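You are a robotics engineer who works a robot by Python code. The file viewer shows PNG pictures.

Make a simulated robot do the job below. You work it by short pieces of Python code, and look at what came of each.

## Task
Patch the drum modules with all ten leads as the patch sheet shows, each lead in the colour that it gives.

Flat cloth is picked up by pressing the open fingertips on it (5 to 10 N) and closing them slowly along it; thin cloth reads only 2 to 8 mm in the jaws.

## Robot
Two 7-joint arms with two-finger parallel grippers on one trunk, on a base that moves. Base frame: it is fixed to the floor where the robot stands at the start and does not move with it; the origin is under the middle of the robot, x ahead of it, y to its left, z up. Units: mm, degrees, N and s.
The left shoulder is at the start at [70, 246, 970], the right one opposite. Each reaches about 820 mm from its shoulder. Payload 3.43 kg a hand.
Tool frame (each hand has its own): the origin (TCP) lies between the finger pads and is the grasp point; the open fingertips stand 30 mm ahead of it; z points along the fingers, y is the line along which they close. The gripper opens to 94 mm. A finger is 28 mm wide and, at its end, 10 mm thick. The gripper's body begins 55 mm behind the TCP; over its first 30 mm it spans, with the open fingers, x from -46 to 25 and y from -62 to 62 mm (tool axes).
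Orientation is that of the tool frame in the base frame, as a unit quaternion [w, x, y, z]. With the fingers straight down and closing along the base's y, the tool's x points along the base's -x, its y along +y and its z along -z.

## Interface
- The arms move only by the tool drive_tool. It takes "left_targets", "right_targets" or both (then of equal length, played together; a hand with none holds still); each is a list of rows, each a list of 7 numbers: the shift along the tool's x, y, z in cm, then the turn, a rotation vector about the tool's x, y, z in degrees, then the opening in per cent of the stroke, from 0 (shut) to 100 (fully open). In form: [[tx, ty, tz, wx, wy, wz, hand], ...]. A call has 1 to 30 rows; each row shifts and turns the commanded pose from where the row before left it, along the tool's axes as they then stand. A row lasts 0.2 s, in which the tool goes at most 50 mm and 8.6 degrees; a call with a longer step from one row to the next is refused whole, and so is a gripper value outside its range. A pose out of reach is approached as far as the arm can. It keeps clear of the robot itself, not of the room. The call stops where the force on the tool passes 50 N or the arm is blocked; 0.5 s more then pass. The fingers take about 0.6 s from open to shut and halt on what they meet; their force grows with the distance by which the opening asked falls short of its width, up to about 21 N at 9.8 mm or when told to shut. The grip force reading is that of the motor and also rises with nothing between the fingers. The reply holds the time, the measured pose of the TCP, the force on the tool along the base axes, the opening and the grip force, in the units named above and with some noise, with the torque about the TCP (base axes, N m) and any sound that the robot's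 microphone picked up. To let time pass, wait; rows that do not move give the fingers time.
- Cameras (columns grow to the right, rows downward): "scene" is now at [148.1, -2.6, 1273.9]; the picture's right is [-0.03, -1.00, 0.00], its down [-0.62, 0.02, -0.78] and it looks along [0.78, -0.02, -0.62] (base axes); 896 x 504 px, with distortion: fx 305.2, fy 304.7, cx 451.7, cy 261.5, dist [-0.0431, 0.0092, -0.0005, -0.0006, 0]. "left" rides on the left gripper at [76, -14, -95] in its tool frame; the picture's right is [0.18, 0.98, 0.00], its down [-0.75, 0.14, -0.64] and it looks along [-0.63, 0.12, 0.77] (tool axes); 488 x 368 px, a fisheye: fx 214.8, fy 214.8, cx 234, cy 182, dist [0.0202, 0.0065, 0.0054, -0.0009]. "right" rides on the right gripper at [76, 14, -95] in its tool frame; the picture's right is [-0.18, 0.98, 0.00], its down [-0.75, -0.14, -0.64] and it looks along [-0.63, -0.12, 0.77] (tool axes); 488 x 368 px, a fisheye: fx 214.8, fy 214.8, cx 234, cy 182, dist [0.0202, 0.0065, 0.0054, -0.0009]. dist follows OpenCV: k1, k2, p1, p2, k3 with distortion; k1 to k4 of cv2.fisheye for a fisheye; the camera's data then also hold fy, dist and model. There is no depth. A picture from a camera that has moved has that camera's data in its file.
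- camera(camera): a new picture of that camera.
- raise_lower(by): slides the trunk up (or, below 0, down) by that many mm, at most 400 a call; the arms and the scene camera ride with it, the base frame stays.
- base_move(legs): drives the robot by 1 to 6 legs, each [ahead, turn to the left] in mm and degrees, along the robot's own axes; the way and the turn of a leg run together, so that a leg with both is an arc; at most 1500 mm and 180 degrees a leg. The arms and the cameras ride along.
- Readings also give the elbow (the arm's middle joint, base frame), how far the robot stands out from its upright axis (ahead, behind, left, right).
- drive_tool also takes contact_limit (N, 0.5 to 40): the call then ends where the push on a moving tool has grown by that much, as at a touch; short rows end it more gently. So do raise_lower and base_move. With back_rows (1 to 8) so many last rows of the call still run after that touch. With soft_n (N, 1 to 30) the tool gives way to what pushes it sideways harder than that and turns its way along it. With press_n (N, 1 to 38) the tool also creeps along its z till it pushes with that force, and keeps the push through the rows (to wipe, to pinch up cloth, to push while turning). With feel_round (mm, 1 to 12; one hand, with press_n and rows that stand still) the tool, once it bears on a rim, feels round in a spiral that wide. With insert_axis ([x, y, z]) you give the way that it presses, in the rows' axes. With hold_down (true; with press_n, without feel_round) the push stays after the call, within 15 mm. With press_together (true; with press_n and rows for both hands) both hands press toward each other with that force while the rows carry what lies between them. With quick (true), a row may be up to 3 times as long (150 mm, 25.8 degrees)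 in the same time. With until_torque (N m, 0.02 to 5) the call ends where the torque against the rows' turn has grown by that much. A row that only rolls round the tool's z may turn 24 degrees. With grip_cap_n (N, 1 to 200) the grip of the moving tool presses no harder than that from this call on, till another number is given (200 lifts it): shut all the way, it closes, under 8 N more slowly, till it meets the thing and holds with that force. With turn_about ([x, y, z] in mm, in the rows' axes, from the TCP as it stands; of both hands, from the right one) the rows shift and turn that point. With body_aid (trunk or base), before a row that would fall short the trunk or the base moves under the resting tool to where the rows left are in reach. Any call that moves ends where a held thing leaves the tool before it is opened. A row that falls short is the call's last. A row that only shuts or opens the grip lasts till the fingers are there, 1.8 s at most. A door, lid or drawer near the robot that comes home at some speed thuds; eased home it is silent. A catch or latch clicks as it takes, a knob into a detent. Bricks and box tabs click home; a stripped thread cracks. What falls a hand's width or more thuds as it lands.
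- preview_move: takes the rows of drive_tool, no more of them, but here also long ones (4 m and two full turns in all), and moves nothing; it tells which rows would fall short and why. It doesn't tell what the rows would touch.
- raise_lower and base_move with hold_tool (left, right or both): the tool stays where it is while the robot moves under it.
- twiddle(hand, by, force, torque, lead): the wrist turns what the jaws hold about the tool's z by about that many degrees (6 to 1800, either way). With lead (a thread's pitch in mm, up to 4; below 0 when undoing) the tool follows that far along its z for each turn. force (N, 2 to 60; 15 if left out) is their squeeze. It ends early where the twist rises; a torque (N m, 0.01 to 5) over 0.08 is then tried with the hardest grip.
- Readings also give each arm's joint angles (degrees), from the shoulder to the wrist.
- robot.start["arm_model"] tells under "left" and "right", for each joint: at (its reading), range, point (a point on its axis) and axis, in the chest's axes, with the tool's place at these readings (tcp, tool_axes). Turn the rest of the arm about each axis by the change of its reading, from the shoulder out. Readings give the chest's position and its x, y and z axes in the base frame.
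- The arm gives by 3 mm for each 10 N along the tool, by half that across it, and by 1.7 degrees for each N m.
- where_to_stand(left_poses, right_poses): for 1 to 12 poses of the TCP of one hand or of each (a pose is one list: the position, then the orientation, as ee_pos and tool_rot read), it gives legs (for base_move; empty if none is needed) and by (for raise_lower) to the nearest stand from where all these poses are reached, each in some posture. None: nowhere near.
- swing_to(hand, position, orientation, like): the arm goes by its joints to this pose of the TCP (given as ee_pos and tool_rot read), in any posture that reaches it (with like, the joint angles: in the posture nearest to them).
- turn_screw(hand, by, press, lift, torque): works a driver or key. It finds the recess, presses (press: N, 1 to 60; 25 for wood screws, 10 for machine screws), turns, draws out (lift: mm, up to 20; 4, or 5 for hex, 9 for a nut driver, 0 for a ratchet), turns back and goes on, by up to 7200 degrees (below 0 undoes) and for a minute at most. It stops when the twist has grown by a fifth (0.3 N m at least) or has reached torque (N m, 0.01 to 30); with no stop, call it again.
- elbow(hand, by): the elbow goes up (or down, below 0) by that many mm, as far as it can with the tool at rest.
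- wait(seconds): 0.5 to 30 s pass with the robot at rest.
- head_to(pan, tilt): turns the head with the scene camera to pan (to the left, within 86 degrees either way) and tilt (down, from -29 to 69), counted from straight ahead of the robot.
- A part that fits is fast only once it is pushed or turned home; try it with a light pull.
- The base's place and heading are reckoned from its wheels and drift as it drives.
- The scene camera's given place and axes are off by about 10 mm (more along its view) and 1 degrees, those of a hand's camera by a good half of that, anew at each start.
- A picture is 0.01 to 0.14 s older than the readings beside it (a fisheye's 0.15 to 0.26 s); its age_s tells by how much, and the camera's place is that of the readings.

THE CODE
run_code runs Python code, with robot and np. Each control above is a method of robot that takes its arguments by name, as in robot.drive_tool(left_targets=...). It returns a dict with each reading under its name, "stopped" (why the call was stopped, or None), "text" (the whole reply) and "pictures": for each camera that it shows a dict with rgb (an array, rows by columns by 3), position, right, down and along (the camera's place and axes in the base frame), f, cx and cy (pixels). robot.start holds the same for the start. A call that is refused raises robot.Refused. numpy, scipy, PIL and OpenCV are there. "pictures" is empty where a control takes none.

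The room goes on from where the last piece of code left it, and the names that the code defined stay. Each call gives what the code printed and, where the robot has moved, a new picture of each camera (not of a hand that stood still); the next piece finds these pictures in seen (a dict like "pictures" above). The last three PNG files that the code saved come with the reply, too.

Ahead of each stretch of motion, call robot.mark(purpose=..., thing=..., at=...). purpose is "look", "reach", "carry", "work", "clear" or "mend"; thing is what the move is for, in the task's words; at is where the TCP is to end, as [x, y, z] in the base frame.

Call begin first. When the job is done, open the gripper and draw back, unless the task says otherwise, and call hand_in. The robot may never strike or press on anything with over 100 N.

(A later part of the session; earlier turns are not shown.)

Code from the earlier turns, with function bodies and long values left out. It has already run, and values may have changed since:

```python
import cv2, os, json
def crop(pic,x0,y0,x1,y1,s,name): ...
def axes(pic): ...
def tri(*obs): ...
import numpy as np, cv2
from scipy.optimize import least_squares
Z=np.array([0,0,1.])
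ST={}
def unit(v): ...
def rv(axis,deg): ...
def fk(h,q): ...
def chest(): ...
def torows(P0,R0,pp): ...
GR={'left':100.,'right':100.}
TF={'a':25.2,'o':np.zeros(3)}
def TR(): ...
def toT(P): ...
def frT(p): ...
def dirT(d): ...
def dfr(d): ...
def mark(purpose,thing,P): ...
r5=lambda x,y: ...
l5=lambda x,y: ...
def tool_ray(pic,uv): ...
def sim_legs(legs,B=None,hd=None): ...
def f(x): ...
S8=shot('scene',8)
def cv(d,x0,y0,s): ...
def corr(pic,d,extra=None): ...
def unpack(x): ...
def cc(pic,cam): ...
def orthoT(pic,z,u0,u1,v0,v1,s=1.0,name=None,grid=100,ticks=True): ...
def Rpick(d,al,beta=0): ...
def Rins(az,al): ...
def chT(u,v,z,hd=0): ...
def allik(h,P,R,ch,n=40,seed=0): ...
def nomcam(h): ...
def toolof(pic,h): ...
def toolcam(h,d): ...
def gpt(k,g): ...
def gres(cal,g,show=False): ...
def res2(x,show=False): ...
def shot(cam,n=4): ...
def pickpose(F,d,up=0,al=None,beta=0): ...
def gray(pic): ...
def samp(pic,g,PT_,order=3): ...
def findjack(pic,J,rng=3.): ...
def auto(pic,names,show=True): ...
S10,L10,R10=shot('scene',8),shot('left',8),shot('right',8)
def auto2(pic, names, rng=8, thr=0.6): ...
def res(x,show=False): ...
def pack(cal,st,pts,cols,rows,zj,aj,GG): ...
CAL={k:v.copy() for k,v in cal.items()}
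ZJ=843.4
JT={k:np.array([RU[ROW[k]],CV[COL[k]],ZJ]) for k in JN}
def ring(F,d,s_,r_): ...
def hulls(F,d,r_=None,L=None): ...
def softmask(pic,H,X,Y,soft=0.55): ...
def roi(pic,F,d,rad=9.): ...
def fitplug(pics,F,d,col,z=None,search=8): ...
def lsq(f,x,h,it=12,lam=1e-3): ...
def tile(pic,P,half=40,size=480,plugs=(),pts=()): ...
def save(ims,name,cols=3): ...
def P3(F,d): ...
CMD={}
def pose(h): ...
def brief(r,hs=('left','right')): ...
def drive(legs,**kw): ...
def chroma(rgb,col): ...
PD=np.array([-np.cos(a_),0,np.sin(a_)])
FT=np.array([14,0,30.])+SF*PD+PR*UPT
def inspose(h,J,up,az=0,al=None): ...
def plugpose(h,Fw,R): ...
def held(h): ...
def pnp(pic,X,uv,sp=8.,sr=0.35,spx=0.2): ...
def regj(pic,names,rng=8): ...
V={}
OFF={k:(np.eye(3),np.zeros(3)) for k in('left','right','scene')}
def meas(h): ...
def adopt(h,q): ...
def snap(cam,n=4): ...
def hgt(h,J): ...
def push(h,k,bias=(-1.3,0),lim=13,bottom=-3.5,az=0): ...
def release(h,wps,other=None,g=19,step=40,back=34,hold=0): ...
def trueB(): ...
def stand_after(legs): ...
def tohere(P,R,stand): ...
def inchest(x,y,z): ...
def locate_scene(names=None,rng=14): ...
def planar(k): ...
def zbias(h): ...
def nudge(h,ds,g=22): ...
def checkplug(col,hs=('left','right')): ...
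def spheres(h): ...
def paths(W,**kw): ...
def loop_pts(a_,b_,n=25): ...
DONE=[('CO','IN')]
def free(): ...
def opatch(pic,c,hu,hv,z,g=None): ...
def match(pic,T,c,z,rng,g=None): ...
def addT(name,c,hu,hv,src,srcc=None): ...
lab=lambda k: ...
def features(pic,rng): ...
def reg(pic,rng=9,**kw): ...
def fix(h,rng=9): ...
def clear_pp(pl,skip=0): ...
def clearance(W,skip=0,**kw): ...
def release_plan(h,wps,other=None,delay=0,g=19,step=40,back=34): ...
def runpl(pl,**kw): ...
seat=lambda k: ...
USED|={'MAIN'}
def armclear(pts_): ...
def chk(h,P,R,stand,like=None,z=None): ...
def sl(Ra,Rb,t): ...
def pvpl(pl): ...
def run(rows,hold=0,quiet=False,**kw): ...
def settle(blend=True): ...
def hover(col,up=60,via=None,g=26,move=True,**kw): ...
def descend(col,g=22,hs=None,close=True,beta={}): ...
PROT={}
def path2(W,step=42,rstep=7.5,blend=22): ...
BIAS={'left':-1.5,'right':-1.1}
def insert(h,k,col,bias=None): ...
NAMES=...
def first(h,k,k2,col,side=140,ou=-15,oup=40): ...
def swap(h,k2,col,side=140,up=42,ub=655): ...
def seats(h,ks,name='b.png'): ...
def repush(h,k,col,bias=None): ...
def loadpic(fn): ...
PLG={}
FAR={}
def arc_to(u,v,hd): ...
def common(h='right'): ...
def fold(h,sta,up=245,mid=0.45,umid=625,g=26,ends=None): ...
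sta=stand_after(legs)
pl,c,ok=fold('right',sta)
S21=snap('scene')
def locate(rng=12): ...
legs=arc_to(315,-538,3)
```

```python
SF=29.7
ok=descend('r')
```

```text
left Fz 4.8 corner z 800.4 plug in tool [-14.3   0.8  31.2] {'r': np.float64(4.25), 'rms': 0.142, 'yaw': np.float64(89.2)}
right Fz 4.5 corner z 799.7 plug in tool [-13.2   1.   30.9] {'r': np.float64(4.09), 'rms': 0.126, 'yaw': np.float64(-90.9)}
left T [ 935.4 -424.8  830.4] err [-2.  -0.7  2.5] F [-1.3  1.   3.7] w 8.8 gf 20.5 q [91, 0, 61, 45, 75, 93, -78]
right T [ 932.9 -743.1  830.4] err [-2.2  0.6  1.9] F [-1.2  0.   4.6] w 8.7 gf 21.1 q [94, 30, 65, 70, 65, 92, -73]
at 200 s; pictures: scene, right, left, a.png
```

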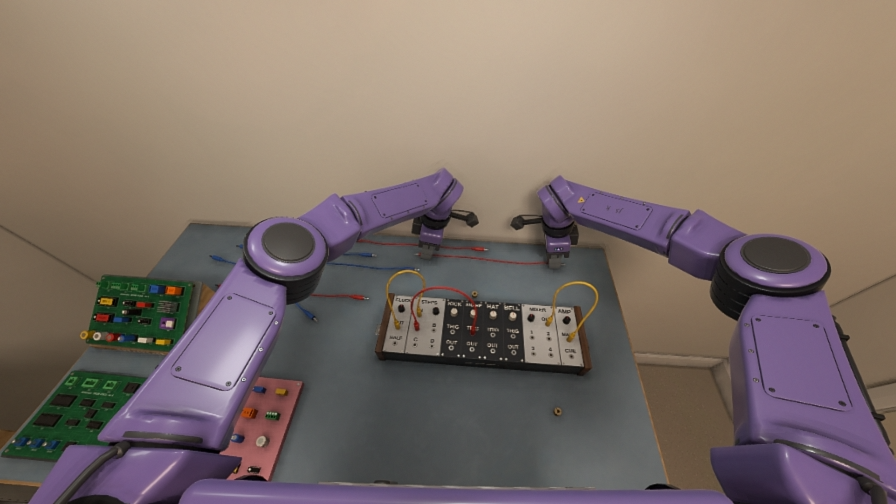

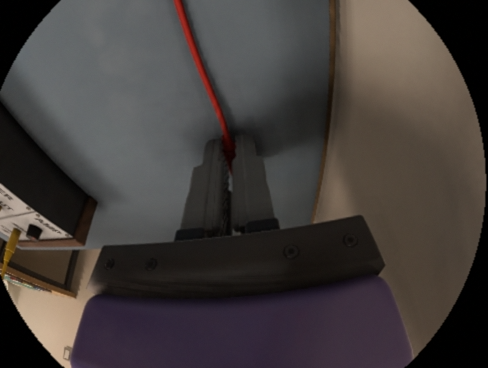

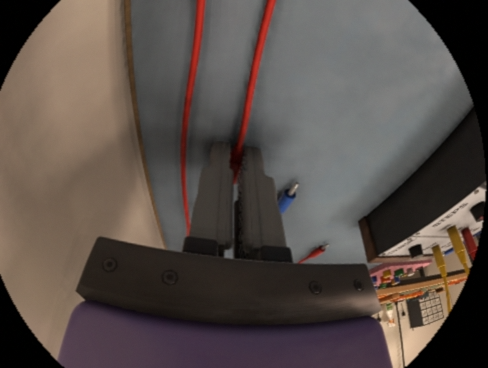

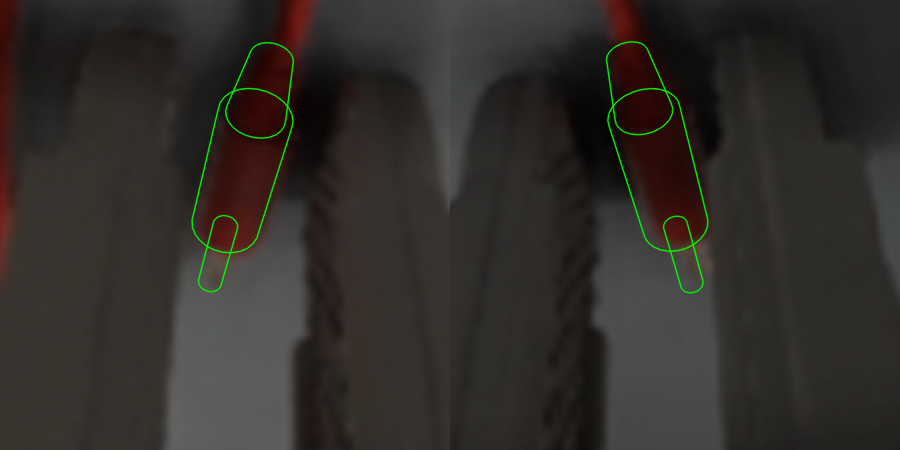

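```python
def carry_plan(sta,kL,kR,uf=650,up=215,lift=90,du=-25,span=165):
    W={}; vm=(JT[kL][1]+JT[kR][1])/2
    for h,sg in(('left',1),('right',-1)):
        P,R=pose(h); Pe,Re=tohere(*inspose(h,[uf,vm+sg*span/2,ZJ],up),sta); d=unit((R@PD)*[1,1,0]); print(h,toT(Pe).round(0))
        W[h]=[(P+lift*Z+dfr([du,0,0])-6*d,R,0),(Pe,Re,0)]
    return W
legs=[[-165,0]]; sta=stand_after(legs); W=carry_plan(sta,'B','BT')
for h in W:
    P1,R1,_=W[h][0]; Pe,Re,_=W[h][1]; Pm=P1+.3*(Pe-P1); Pm[2]=1075; W[h].insert(1,(Pm,sl(R1,Re,.45),0))
pl=path2(W); c=clear_pp(pl); ok=pvpl(pl)
```

```text
left [ 787. -457. 1080.]
right [ 787. -622. 1080.]
rows 20 hand-hand 50 (row 1) span max 292; left loops 52 (row 19) wall 14; right loops 72 (row 15) wall 16; 
every row is in reach
at 200 s; pictures: scene
```

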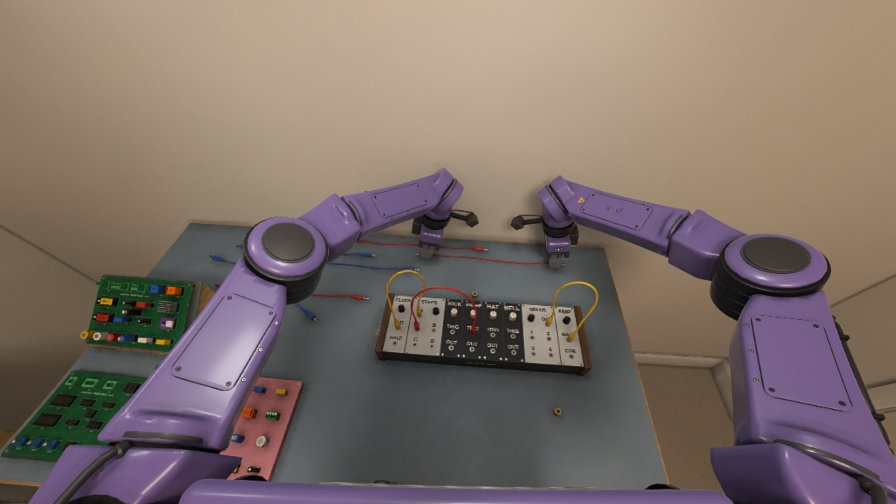

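```python
mark("carry","second red lead into STEPS B",inspose('left',JT['B'],0)[0])
r=runpl(pl); r=drive(legs); q=locate()
```

```text
left T [ 787.2 -456.9 1079.9] err [-0.4 -0.7 -0.3] F [0.4 0.4 0.7] w 8.8 gf 21.5 q [114, 33, 71, 137, -13, 112, 73]
right T [ 787.2 -621.9 1079.9] err [ 1.6 -0.3 -0.6] F [-0.3 -0.9  0.1] w 8.7 gf 20.7 q [106, 46, 76, 144, -23, 120, 61]
base T [ 157.  -547.8    0. ] hd 2.4 chest z 1124.9 out [505.0, 272.0, 451.0, 502.0]
left T [ 627.7 -467.6 1080.7] err [] F [-0.2  0.9  0.8] w 8.8 gf 20.7 q [114, 33, 71, 137, -13, 112, 73]
right T [ 629.3 -631.5 1079.7] err [] F [-0.4 -0.8  0.7] w 8.7 gf 20.4 q [106, 46, 76, 144, -23, 120, 61]
too few ['lHO']
NO SCENE FIX
at 206 s; pictures: scene, right, left
```

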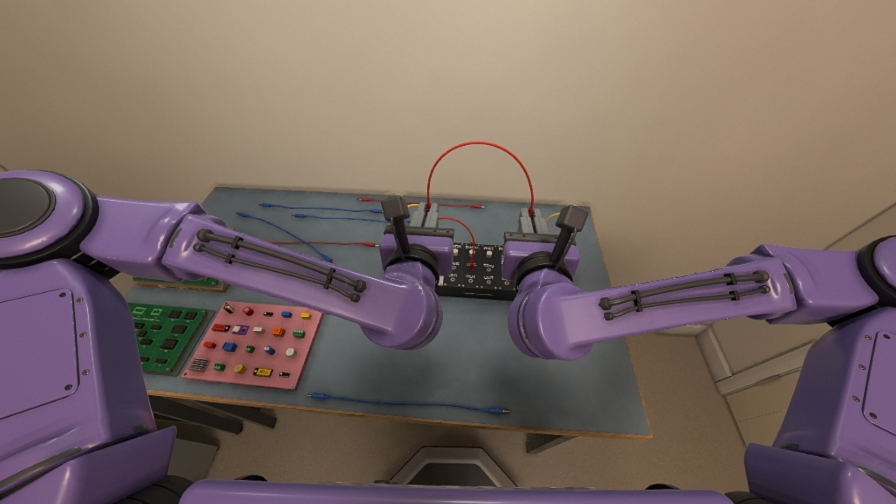

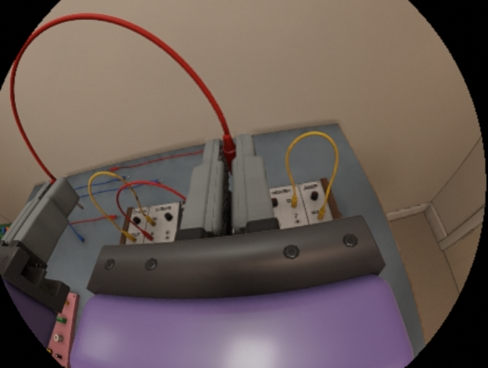

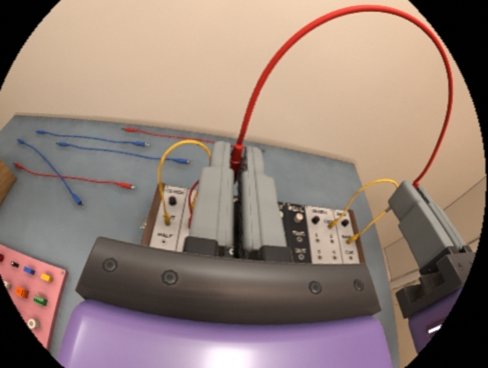

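```python
settle(); q=fix('left',12)
if q is not None and q['n']>=4:
    o=planar('left'); OFF['right']=o; OFF['scene']=o; CMD.pop('right',None)
HOVH=21
def first(h,k,k2,col,side=140,ou=-15,oup=40):
    o='left' if h=='right' else 'right'; sg=1 if o=='left' else -1
    Jo=np.array([min(JT[k][0],JT[k2][0])+ou,JT[k][1]+sg*max(side,abs(JT[k2][1]-JT[k][1])),ZJ])
    W={h:[(*inspose(h,JT[k]+[BIAS[h]-6,0,0],33),0),(*inspose(h,JT[k]+[BIAS[h],0,0],28),0),(*inspose(h,JT[k]+[BIAS[h],0,0],HOVH+max(0,PROT[h])),0)],o:[(*inspose(o,Jo+[-5,0,0],oup+8),0),(*inspose(o,Jo,oup+4),0),(*inspose(o,Jo,oup),0)]}
    if hgt(h,JT[k])[2]>90:
        uu=min(JT[k][0]-38,toT(held(h)[0])[0]+5); W[h].insert(0,(*inspose(h,[uu,JT[k][1],ZJ],55),0)); W[o].insert(0,(*inspose(o,[min(uu,Jo[0]),Jo[1],ZJ],oup+30),0))
    pl=path2(W,step=36,blend=8); c=clear_pp(pl); assert c['hh']>12; assert pvpl(pl)
    mark("carry",col+" lead into "+NAMES[k],inspose(h,JT[k],0)[0]); return runpl(pl)
def push(h,k,bias=(-1.3,0),lim=13,bottom=-3.5,az=0):
    J=JT[k]+[bias[0],bias[1],0]; h0=hgt(h,JT[k])[2]
    us=[u_ for u_ in np.arange(h0-0.7,bottom-.7,-1.5)]
    r=run({h:torows(*pose(h),[(*inspose(h,J,u_,az),0) for u_ in us])},contact_limit=lim,hold=1)
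    M=meas(h); print('   height',(toT(M[0]+M[1]@FT)-JT[k]).round(1)); return r
first('left','B','BT','red'); insert('left','B','red')
```

```text
reg left [-5.56 -0.6  -2.99 -0.13 -0.06 -0.02] n 12 rms 0.12 lHALF lM3 lBO CLOCK MIXER HALF BO M1 M3 M2 M4 CUE | out []
rows 8 hand-hand 48 (row 5) span max 164; left loops 16 (row 7) wall 292; right loops 65 (row 7) wall 306; 
every row is in reach
left T [ 677.2 -469.2  886.7] err [ 0.5  0.5 -0.3] F [ 0.2  0.4 -0.4] w 8.7 gf 20.8 q [93, 22, 52, 116, -35, 105, 91]
right T [ 663.7 -630.2  904.9] err [-1.9  2.4  0.5] F [-0.1  0.4  0. ] w 8.7 gf 20.5 q [89, 36, 57, 126, -45, 113, 80]
  reg left [-0.5   0.23  0.64  0.28  0.1   0.15] n 19 rms 0.21 lHALF lC lM1 lM3 lHT lBT lSO lHO lBO CLOCK MIXER HALF C SO HT HO BT BO M3 | out []
  reg right [-2.    0.58 -1.89 -0.18  0.01 -0.13] n 21 rms 0.15 lB lD lM4 lCUE lM1 lM3 lKT lKO lSO AMP MIXER B D KT KO SO M1 M3 M2 M4 CUE | out []
   over B [-2.1  0.3 23. ]
STOPPED: stopped in row 18 (left hand): the force on the tool changed by as much as was asked; the commanded pose now l
left T [ 677.1 -468.7  867.7] err [-0.1  0.5  4.5] F [-1.4  0.3  3.2] w 8.6 gf 20.8 q [91, 20, 50, 113, -39, 105, 93]
  | heard: snap
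   height [-1.2  0.5  3.3]
at 214 s; pictures: scene, right, left, a.png
```

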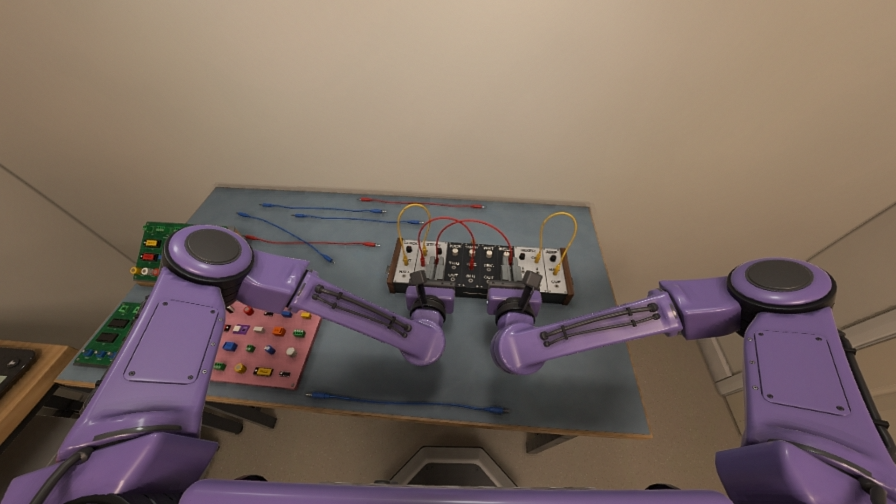

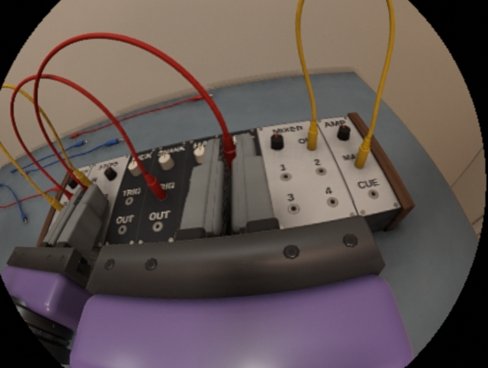

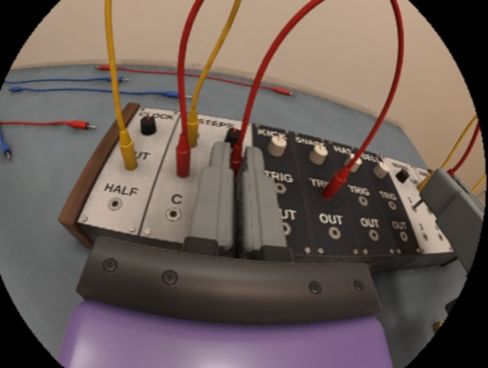

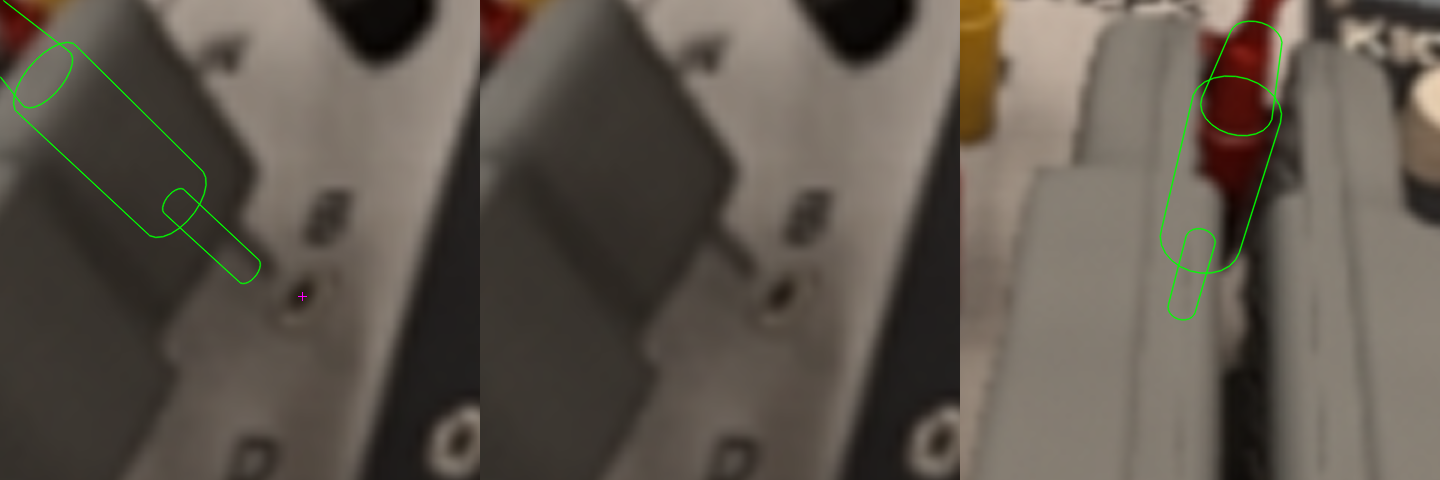

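```python
def second(h,k,col):
    W={h:[(*inspose(h,JT[k]+[BIAS[h]-4,0,0],32),0),(*inspose(h,JT[k]+[BIAS[h],0,0],28),0),(*inspose(h,JT[k]+[BIAS[h],0,0],HOVH+max(0,PROT[h])),0)]}
    pl=path2(W,step=20,blend=5); c=clear_pp(pl); assert c['hh']>8
    mark("carry",col+" lead into "+NAMES[k],inspose(h,JT[k],0)[0]); return runpl(pl)
second('right','BT','red'); insert('right','BT','red')
```

```text
rows 3 hand-hand 49 (row 2) span max 164; right loops 61 (row 2) wall 292; 
right T [ 677.6 -630.2  885.9] err [-2.8  0.8  1.7] F [ 0.4 -0.5  0. ] w 8.7 gf 20.7 q [87, 36, 57, 122, -44, 109, 83]
  reg right [-0.84 -0.41  1.18 -0.08 -0.04 -0.09] n 17 rms 0.13 lM4 lCUE lM1 lM3 lKT lKO lSO AMP MIXER KT KO SO M1 M3 M2 M4 CUE | out []
  reg left [-1.08 -0.33  0.69 -0.13 -0.04 -0.09] n 16 rms 0.26 lHALF lHT lBT lSO lHO lBO CLOCK HALF C KT KO SO HT HO BT BO | out []
   over BT [-3.2 -0.2 22.8]
STOPPED: stopped in row 11 (right hand): the force on the tool changed by as much as was asked; the commanded pose now 
right T [ 676.3 -630.1  878.6] err [-1.3  0.1 17.1] F [-3.  -4.2  0.9] w 8.7 gf 21.1 q [86, 35, 56, 120, -45, 108, 85]
   height [-2.3 -0.  13.8]
NO SNAP
at 218 s; pictures: scene, right, a.png
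```

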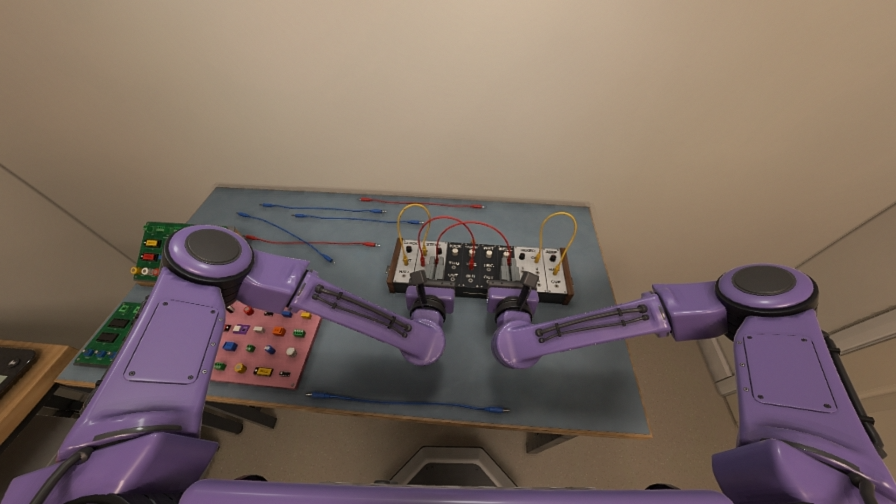

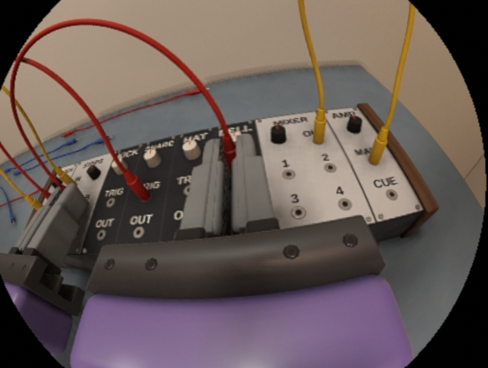

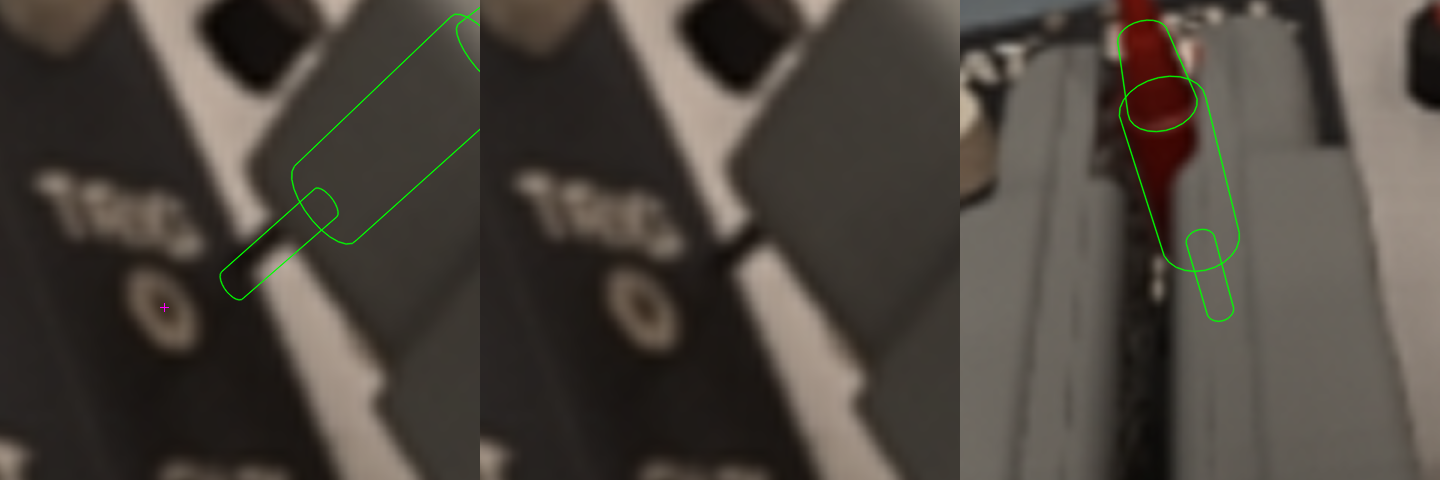

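```python
def look(h,k,rng=4):
    o='left' if h=='right' else 'right'; settle(); q=fix(h,rng); qo=fix(o,rng); print('   over',k,hgt(h,JT[k]).round(1),'F',dirT(ST[h+'_force']).round(1)); ims=[]
    if qo is not None:
        F_,d_=held(h); tip=F_+d_*11; ticks=[tip+dfr([x,0,0]) for x in(-4,-2,0,2,4)]
        ims=[tile(qo,tip,16,500,[],ticks+[frT(JT[k])]),tile(qo,tip,16,500)]
    if q is not None: ims.append(tile(q,held(h)[0],40,500,[held(h)]))
    save(ims,'a.png'); return q,qo
q,qo=look('right','BT')
```

```text
reg right [ 1.7  -0.25 -0.69  0.19 -0.03  0.19] n 17 rms 0.13 lM4 lCUE lM1 lM3 lKT lKO lSO AMP KT KO SO HT M1 M3 M2 M4 CUE | out []
  reg left [ 0.01 -0.06  0.03  0.01 -0.05 -0.01] n 15 rms 0.29 lHALF lHT lBT lSO lHO lBO CLOCK HALF C KT KO SO HT HO BO | out []
   over BT [-0.6 -0.3 13.1] F [-2.3 -4.2  0.3]
at 218 s; pictures: scene, a.png
```

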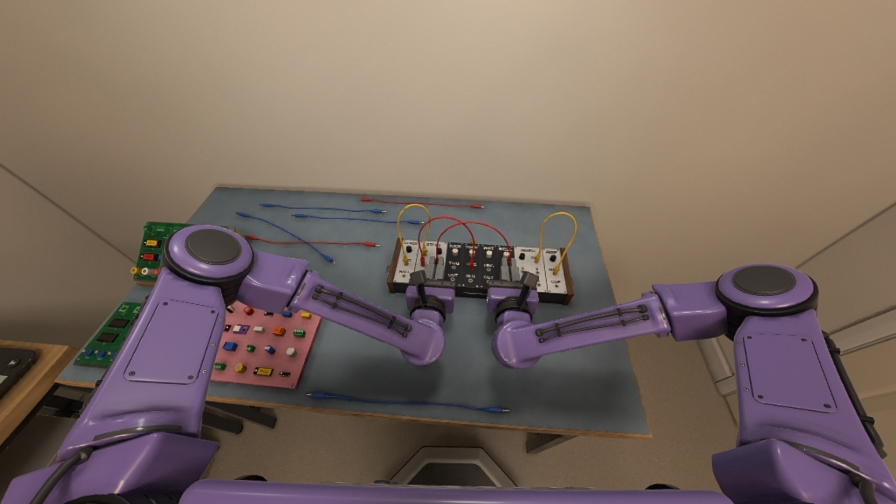

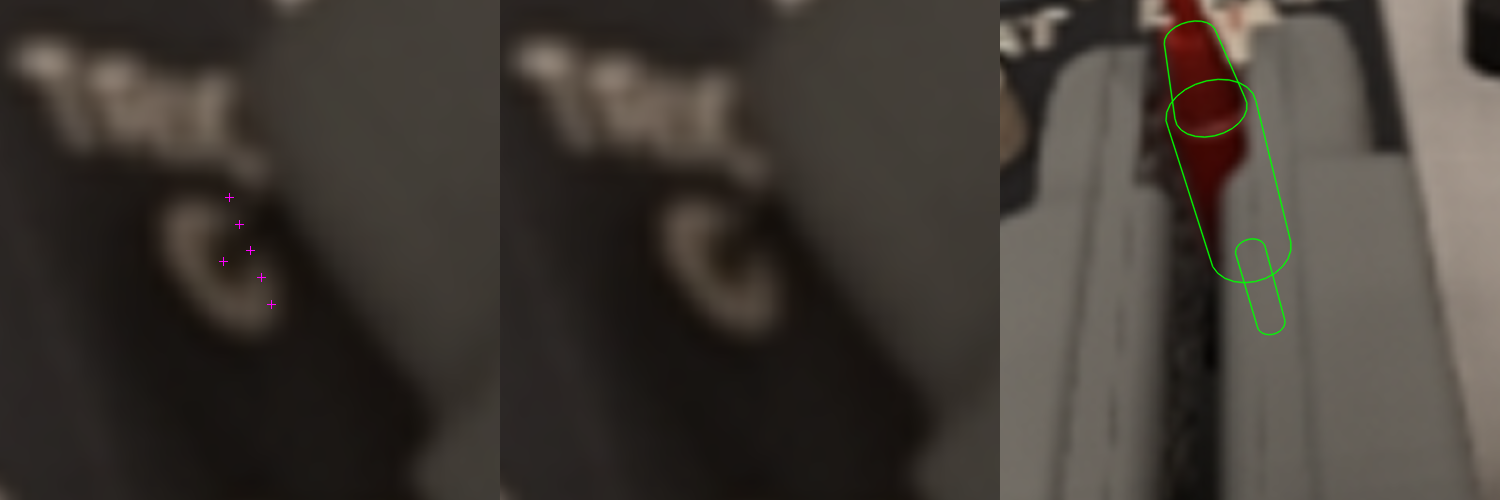

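```python
def pushon(h,k,col,d=None):
    F=dirT(ST[h+'_force']); d=dfr([F[0]*.3,F[1]*.25,0]) if d is None else dfr([d[0],d[1],0]); e=hgt(h,JT[k]); P,R=pose(h)
    mark("work",col+" lead into "+NAMES[k],inspose(h,JT[k],0)[0])
    pp=[(P+.5*Z+d,R,0)]+[(P+d-Z*x,R,0) for x in np.arange(0.8,e[2]+3.2-min(PROT.get(h,0),.5),1.5)]
    r=run({h:torows(P,R,pp)},contact_limit=13,hold=1); M=meas(h); print('   height',(toT(M[0]+M[1]@FT)-JT[k]).round(1))
    if 'snap' in r['text']: USED.add(k); return True
    print('NO SNAP'); return False
pushon('right','BT','red')
```

```text
STOPPED: stopped in row 13 (right hand): the force on the tool changed by as much as was asked; the commanded pose now 
right T [ 677.7 -630.3  866.2] err [0.4 1.2 4.1] F [-1.7 -0.6  2.8] w 8.7 gf 21.9 q [84, 34, 55, 119, -48, 109, 86]
  | heard: snap
   height [-0.6 -0.1  1.8]
at 222 s; pictures: scene, right
```

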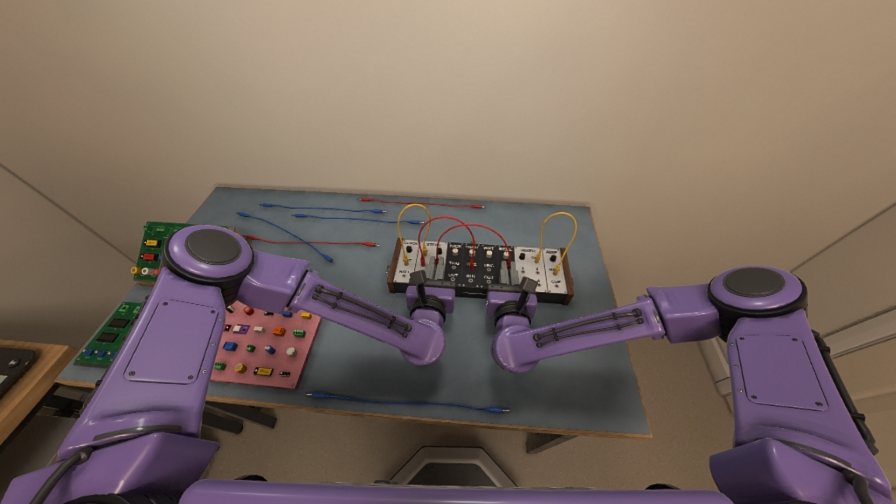

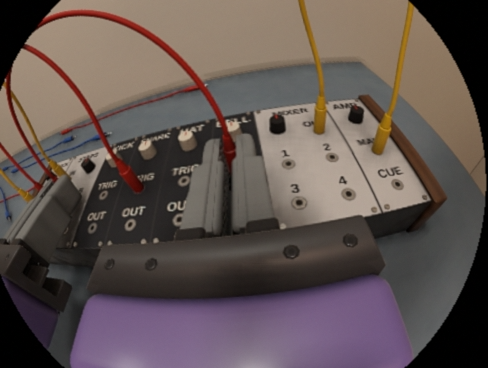

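```python
DONE.append(('B','BT')); BIAS={'left':-2.0,'right':-1.9}; BIASV={'left':0.3,'right':-0.7}
L10c=cc(L10,'left')
crop(L10,180,130,340,260,8,'a.png')
orthoT(V['S10'],804.4,600,1010,-450,280,2,'b.png',grid=50)
print('board corners',[toT(tri((V['S10'],a_),(corr(S8,CAL['scene']),b_))[0]).round(0) for a_,b_ in(((243.5,226),(139,215)),((268,253),(172,240)))])
```

```text
board corners [array([752.,  44., 886.]), array([739.,  11., 825.])]
at 222 s; pictures: a.png, b.png
```

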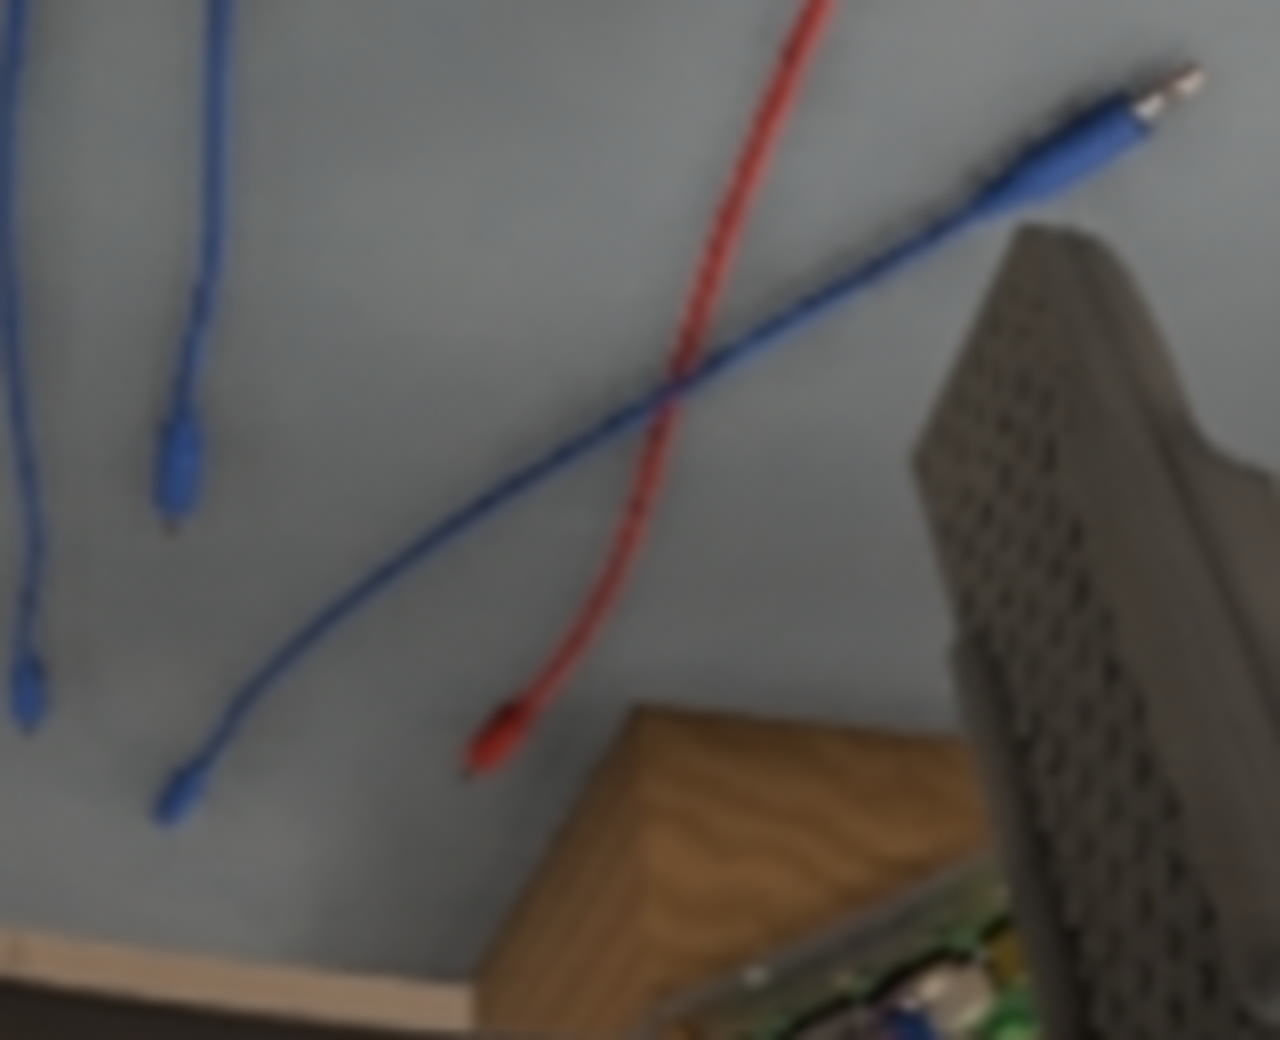

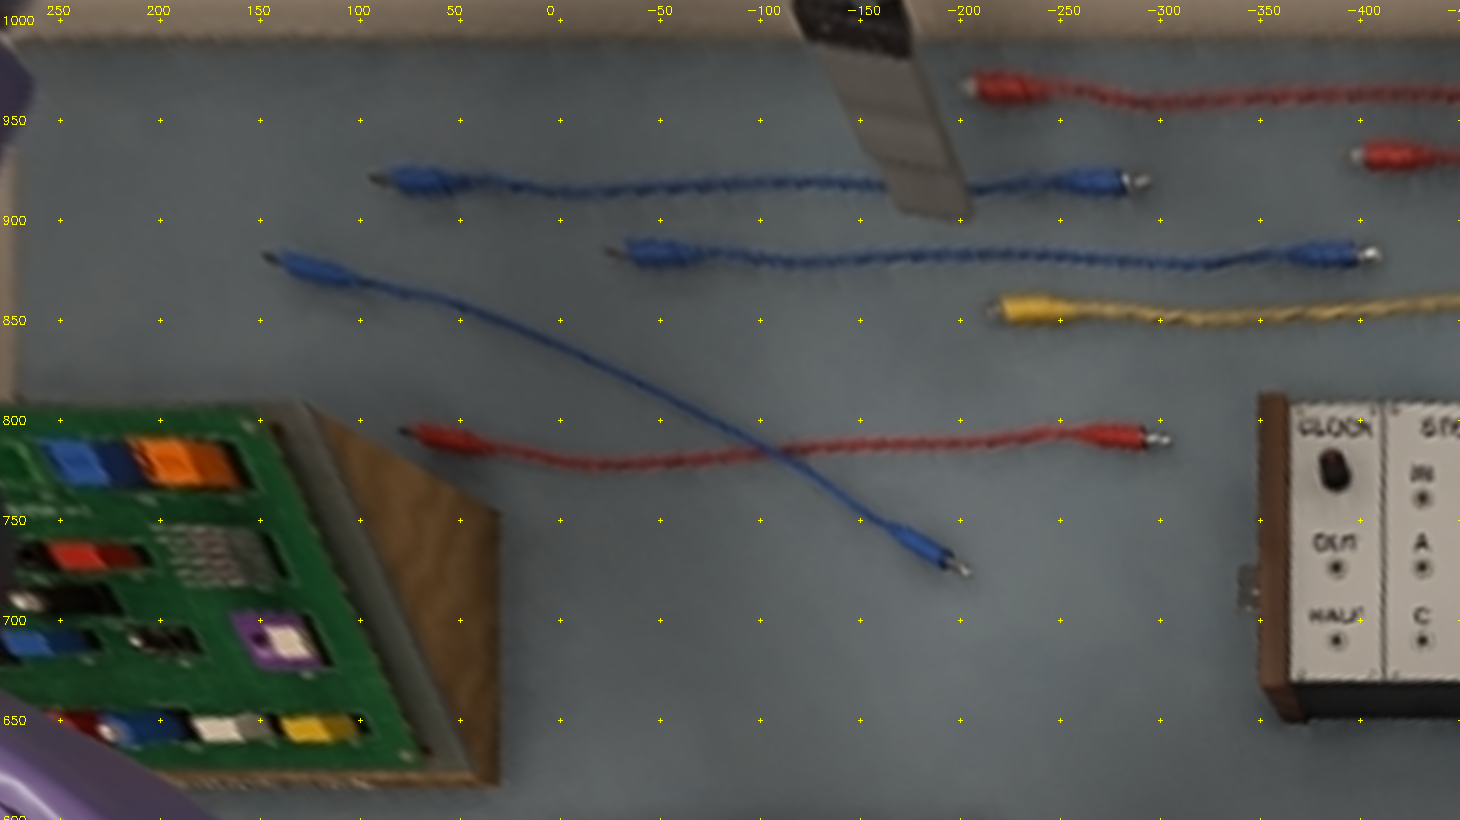

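```python
LEADS={}
for nm,col,a_,b_ in(('diag','b',((882,137),(.26,.97)),((730,-193),(-.58,-.81))),('b921','b',((921,84),(0,1)),((919,-280),(0,-1))),('b885','b',((884,-33),(0,1)),((883,-397),(0,-1))),('rleft','r',((794,70),(.25,.97)),((791,-292),(0,-1)))):
    LEADS[nm]={}
    for h,(F,d) in(('left',a_),('right',b_)):
        F2,d2,info=fitplug(V['S10'],F,d,col,search=6); print(nm,h,F2,info); LEADS[nm][h]=(F2,d2)
LEADS['far']=FAR
def fold(hs,sta,up=245,umid=612,g=26,ends=None):
    """release with the hands hs and take both up over the loops to the pick pose of the next stand"""
    W={}; sv=dict(CMD),dict(GR); pre={}
    for k in('left','right'):
        P,R=pose(k); Pe,Re=ends[k] if ends else tohere(*pickpose(*PLG[k],up),sta); p0,pe=toT(P),toT(Pe); print(k,'to',pe.round(0)); f=unit([R[0,2],R[1,2],0])
        P1=P+((1.5 if ST[k+'_force'][2]>7 else 0.4)*Z if k in hs else 0); um=min(umid,pe[0]+20); u1=min(um,p0[0]-40) if k in hs else min(um,p0[0]+10)
        W[k]=[(P1-30*unit(f-.15*Z),R,19) if k in hs else (P+5*Z,R,GR[k]),(frT([u1,p0[1]+.15*(pe[1]-p0[1]),p0[2]+.25*(pe[2]-p0[2])]),sl(R,Re,.1),19),(frT([um,p0[1]+.75*(pe[1]-p0[1]),p0[2]+.85*(pe[2]-p0[2])]),sl(R,Re,.7),22),(Pe,Re,g)]
        pre[k]=[(P1,R,0),(P1,R,19)] if k in hs else [(P,R,GR[k])]*2; sv[0][k]=(P,R); CMD[k]=(P1,R); GR[k]=pre[k][1][2]
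    pl=path2(W,blend=14); CMD.update(sv[0]); GR.update(sv[1])
    pl={k:pre[k]+pl[k] for k in pl}; c=clear_pp(pl,4); return pl,c,pvpl(pl)
def tdt(u,v,hd,back=False):
    B,h0=trueB(); d=frT([u,v,0])-B; dist=np.hypot(d[0],d[1]); b=np.degrees(np.arctan2(d[1],d[0]))+(180 if back else 0); w=lambda x:(x+180)%360-180
    return [[0,w(b-h0)],[-dist if back else dist,0],[0,w(hd+TF['a']-b)]]
def smooth_to(u,v,hd,back=False,umax=330):
    tgt=frT([u,v,0]); B0,h0=trueB(); B0[2]=0; l0=np.array(tdt(u,v,hd,back)); sg=-1 if back else 1; r_=40
    def mk(x): return [[sg*abs(x[0])*np.pi/180*r_,x[0]],[x[1],0],[sg*abs(x[2])*np.pi/180*r_,x[2]]]
    def f(x):
        B,h_,_=sim_legs(mk(x),B0,h0); return np.r_[(B-tgt)[:2],8*(h_-TF['a']-hd)]
    s_=least_squares(f,[l0[0,1],l0[1,0],l0[2,1]]); return np.round(mk(s_.x),1).tolist()
PLG=dict(LEADS['diag']); OFF['scene']=planar('right'); print(toT(trueB()[0]),trueB()[1]-TF['a'])
legs=smooth_to(275,-170,8); sta=stand_after(legs); print(legs,toT(sta[0]),sta[1]-TF['a'])
for h in PLG: chk(h,*pickpose(*PLG[h],0),sta); chk(h,*pickpose(*PLG[h],245),sta)
pl,c,ok=fold(('left','right'),sta)
```

```text
diag left [877.52 132.75] {'r': np.float64(4.79), 'rms': 0.099, 'yaw': np.float64(76.0)}
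diag right [ 732.06 -189.64] {'r': np.float64(4.68), 'rms': 0.096, 'yaw': np.float64(-120.0)}
b921 left [919.69  79.31] {'r': np.float64(4.61), 'rms': 0.104, 'yaw': np.float64(89.6)}
b921 right [ 918.87 -279.11] {'r': np.float64(4.51), 'rms': 0.095, 'yaw': np.float64(-89.9)}
b885 left [883.67 -37.53] {'r': np.float64(4.57), 'rms': 0.085, 'yaw': np.float64(89.9)}
b885 right [ 882.58 -395.1 ] {'r': np.float64(4.45), 'rms': 0.095, 'yaw': np.float64(-90.8)}
rleft left [792.09  66.79] {'r': np.float64(4.57), 'rms': 0.122, 'yaw': np.float64(79.9)}
rleft right [ 790.86 -289.59] {'r': np.float64(4.34), 'rms': 0.138, 'yaw': np.float64(-94.6)}
[ 152.13 -547.17    0.  ] 3.3145937903847624
[[53.9, 77.2], [315.1, 0.0], [50.6, -72.5]] [ 275.07 -170.02    0.  ] 8.014593790385273
   left [ 97.  20.  57.  63.  75.  83. -94.] err 0.0 elbow [ 577.  198. 1142.] wrist [ 863.   73. 1018.] forearm clear 443
   left [ 121.   19.   58.   60.   78.  110. -115.] err 0.0 elbow [ 547.  188. 1257.] wrist [ 863.   73. 1263.] forearm clear 512
   right [ 99.  18.  62.  91.  76.  91. -11.] err 0.0 elbow [ 667. -427. 1155.] wrist [ 763. -136. 1018.] forearm clear 79
   right [125.  19.  69.  89.  85. 119. -31.] err 0.0 elbow [ 622. -441. 1279.] wrist [ 763. -136. 1263.] forearm clear 224
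left to [ 770. -316. 1077.]
right to [ 619. -586. 1077.]
rows 22 hand-hand 48 (row 0) span max 287; left loops 62 (row 4) wall 181; right loops 63 (row 4) wall 284; 
every row is in reach
at 222 s; pictures: scene
```

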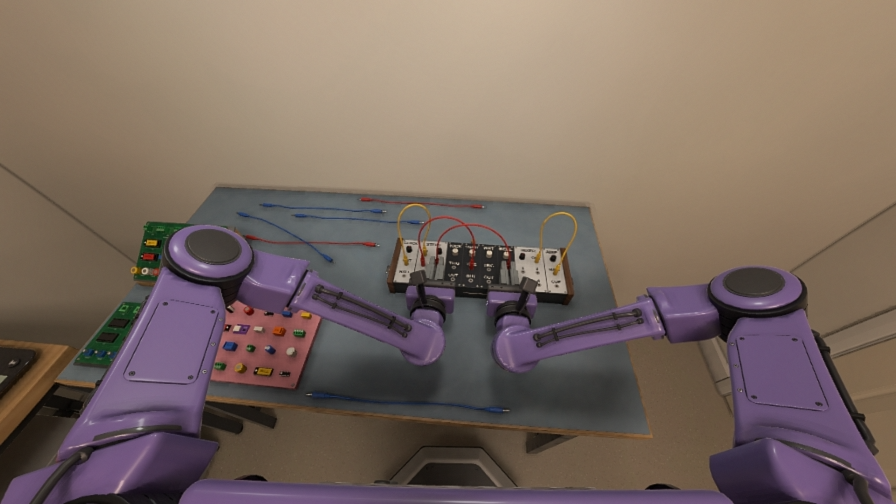

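```python
mark("reach","first blue lead",pickpose(*PLG['right'])[0])
r=runpl(pl); common('right'); Sx=snap('scene'); crop(Sx,380,190,600,320,6,'b.png')
r=drive(legs); q=locate(16)
```

```text
left T [ 770.2 -315.9 1076.9] err [ 3.  -1.7 -2.8] F [ 1.   0.4 -0.7] w 24.3 gf 0.2 q [128, 11, 39, 59, 101, 99, -115]
right T [ 618.6 -585.9 1076.9] err [3.  0.4 0.3] F [0.  0.3 0.2] w 24.4 gf 0.1 q [120, 21, 76, 88, 76, 125, -32]
base T [ 292.9 -192.8    0. ] hd 7.3 chest z 1123.9 out [683.0, 272.0, 363.0, 395.0]
left T [ 879.6   95.8 1075.6] err [] F [ 0.3  0.3 -0.5] w 24.3 gf 0.2 q [128, 11, 39, 59, 101, 99, -116]
right T [ 750.9 -185.5 1078.8] err [] F [-0.5  0.1  0.6] w 24.4 gf 0.1 q [120, 21, 76, 88, 76, 126, -33]
  reg scene [ 1.56 14.23 -0.87  0.   -0.09  0.6 ] n 24 rms 0.12 lHALF lC lD lM1 lM3 lKT lHT lKO lSO lHO lBO CLOCK HALF C D KT KO SO HT HO BO M1 M3 M2 | out []
at 236 s; pictures: scene, right, left, b.png
```

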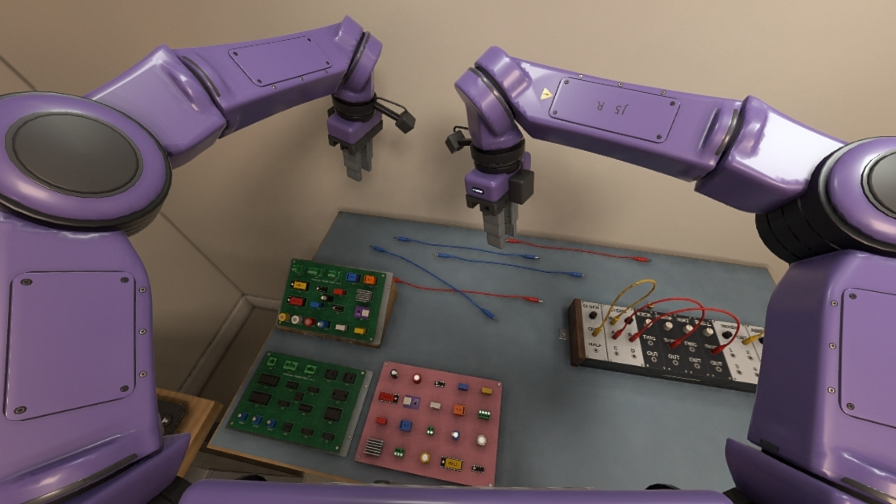

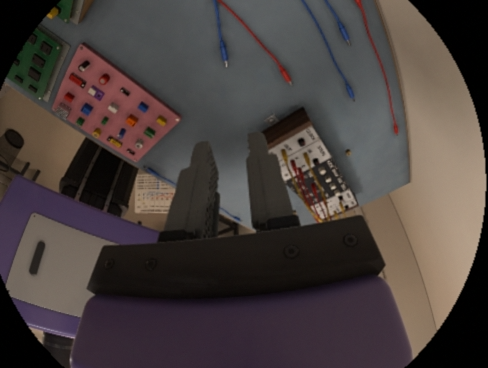

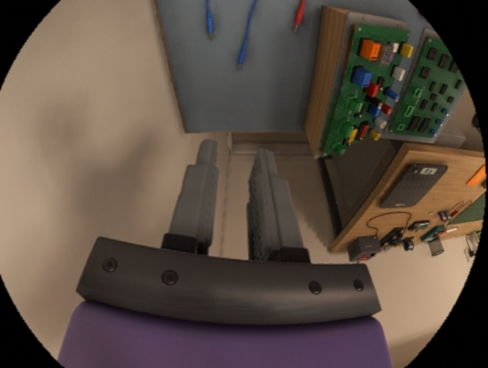

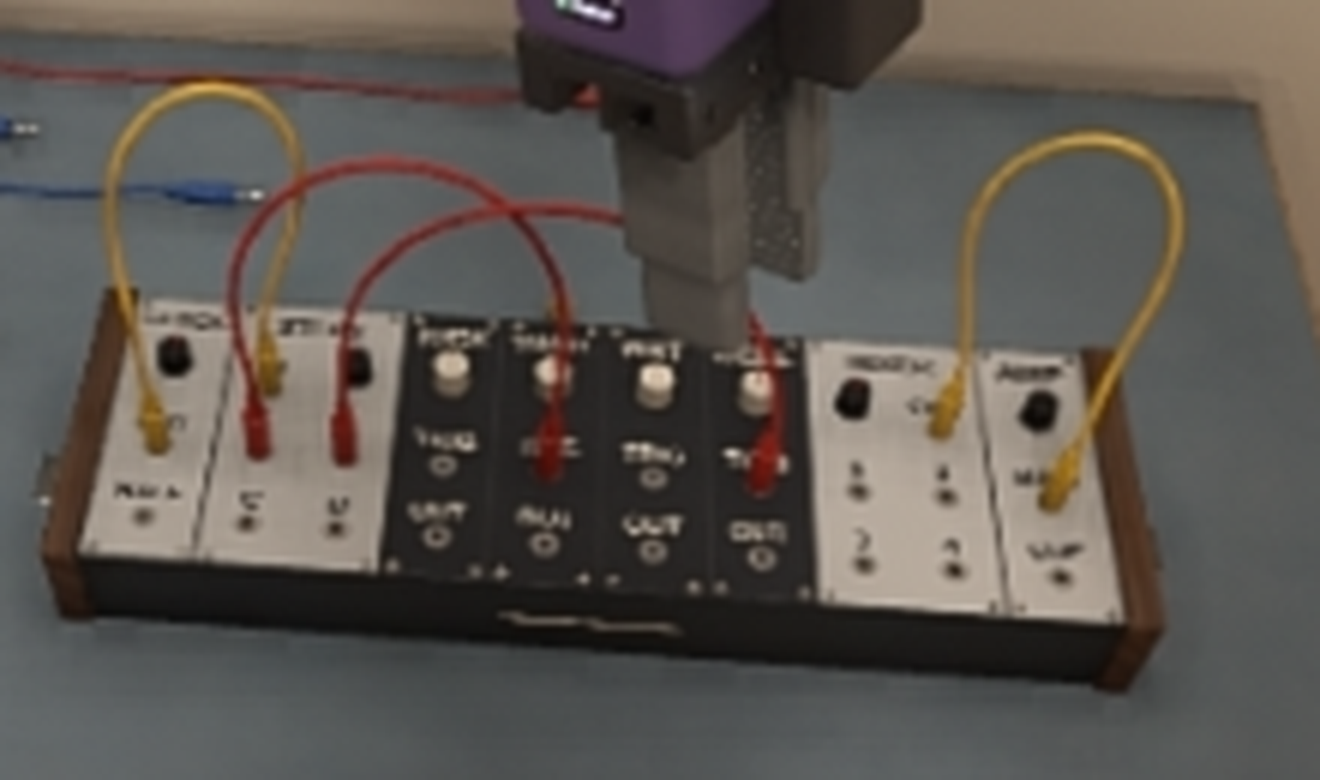

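```python
hover('b'); os.replace('a.png','b.png')
```

```text
rows 6 hand-hand 56 (row 0) span max 287; left loops 403 (row 5) wall 74; right loops 193 (row 5) wall 162; 
left T [872.2 111.2 891.9] err [-0.3  0.3 -0.7] F [-0.9 -0.8  0.6] w 24.3 gf 0.0 q [112, 14, 40, 66, 97, 77, -97]
right T [ 743.2 -170.4  891.9] err [-1.7 -1.1  1.5] F [-0.2  0.4 -0.1] w 24.4 gf 0.1 q [100, 23, 72, 95, 69, 104, -14]
left [879.53 137.55] moved [2.  4.8] {'r': np.float64(4.53), 'rms': 0.077, 'yaw': np.float64(76.4)}
right [ 732.82 -188.08] moved [0.8 1.6] {'r': np.float64(4.49), 'rms': 0.087, 'yaw': np.float64(-120.6)}
at 238 s; pictures: scene, right, left, b.png
```

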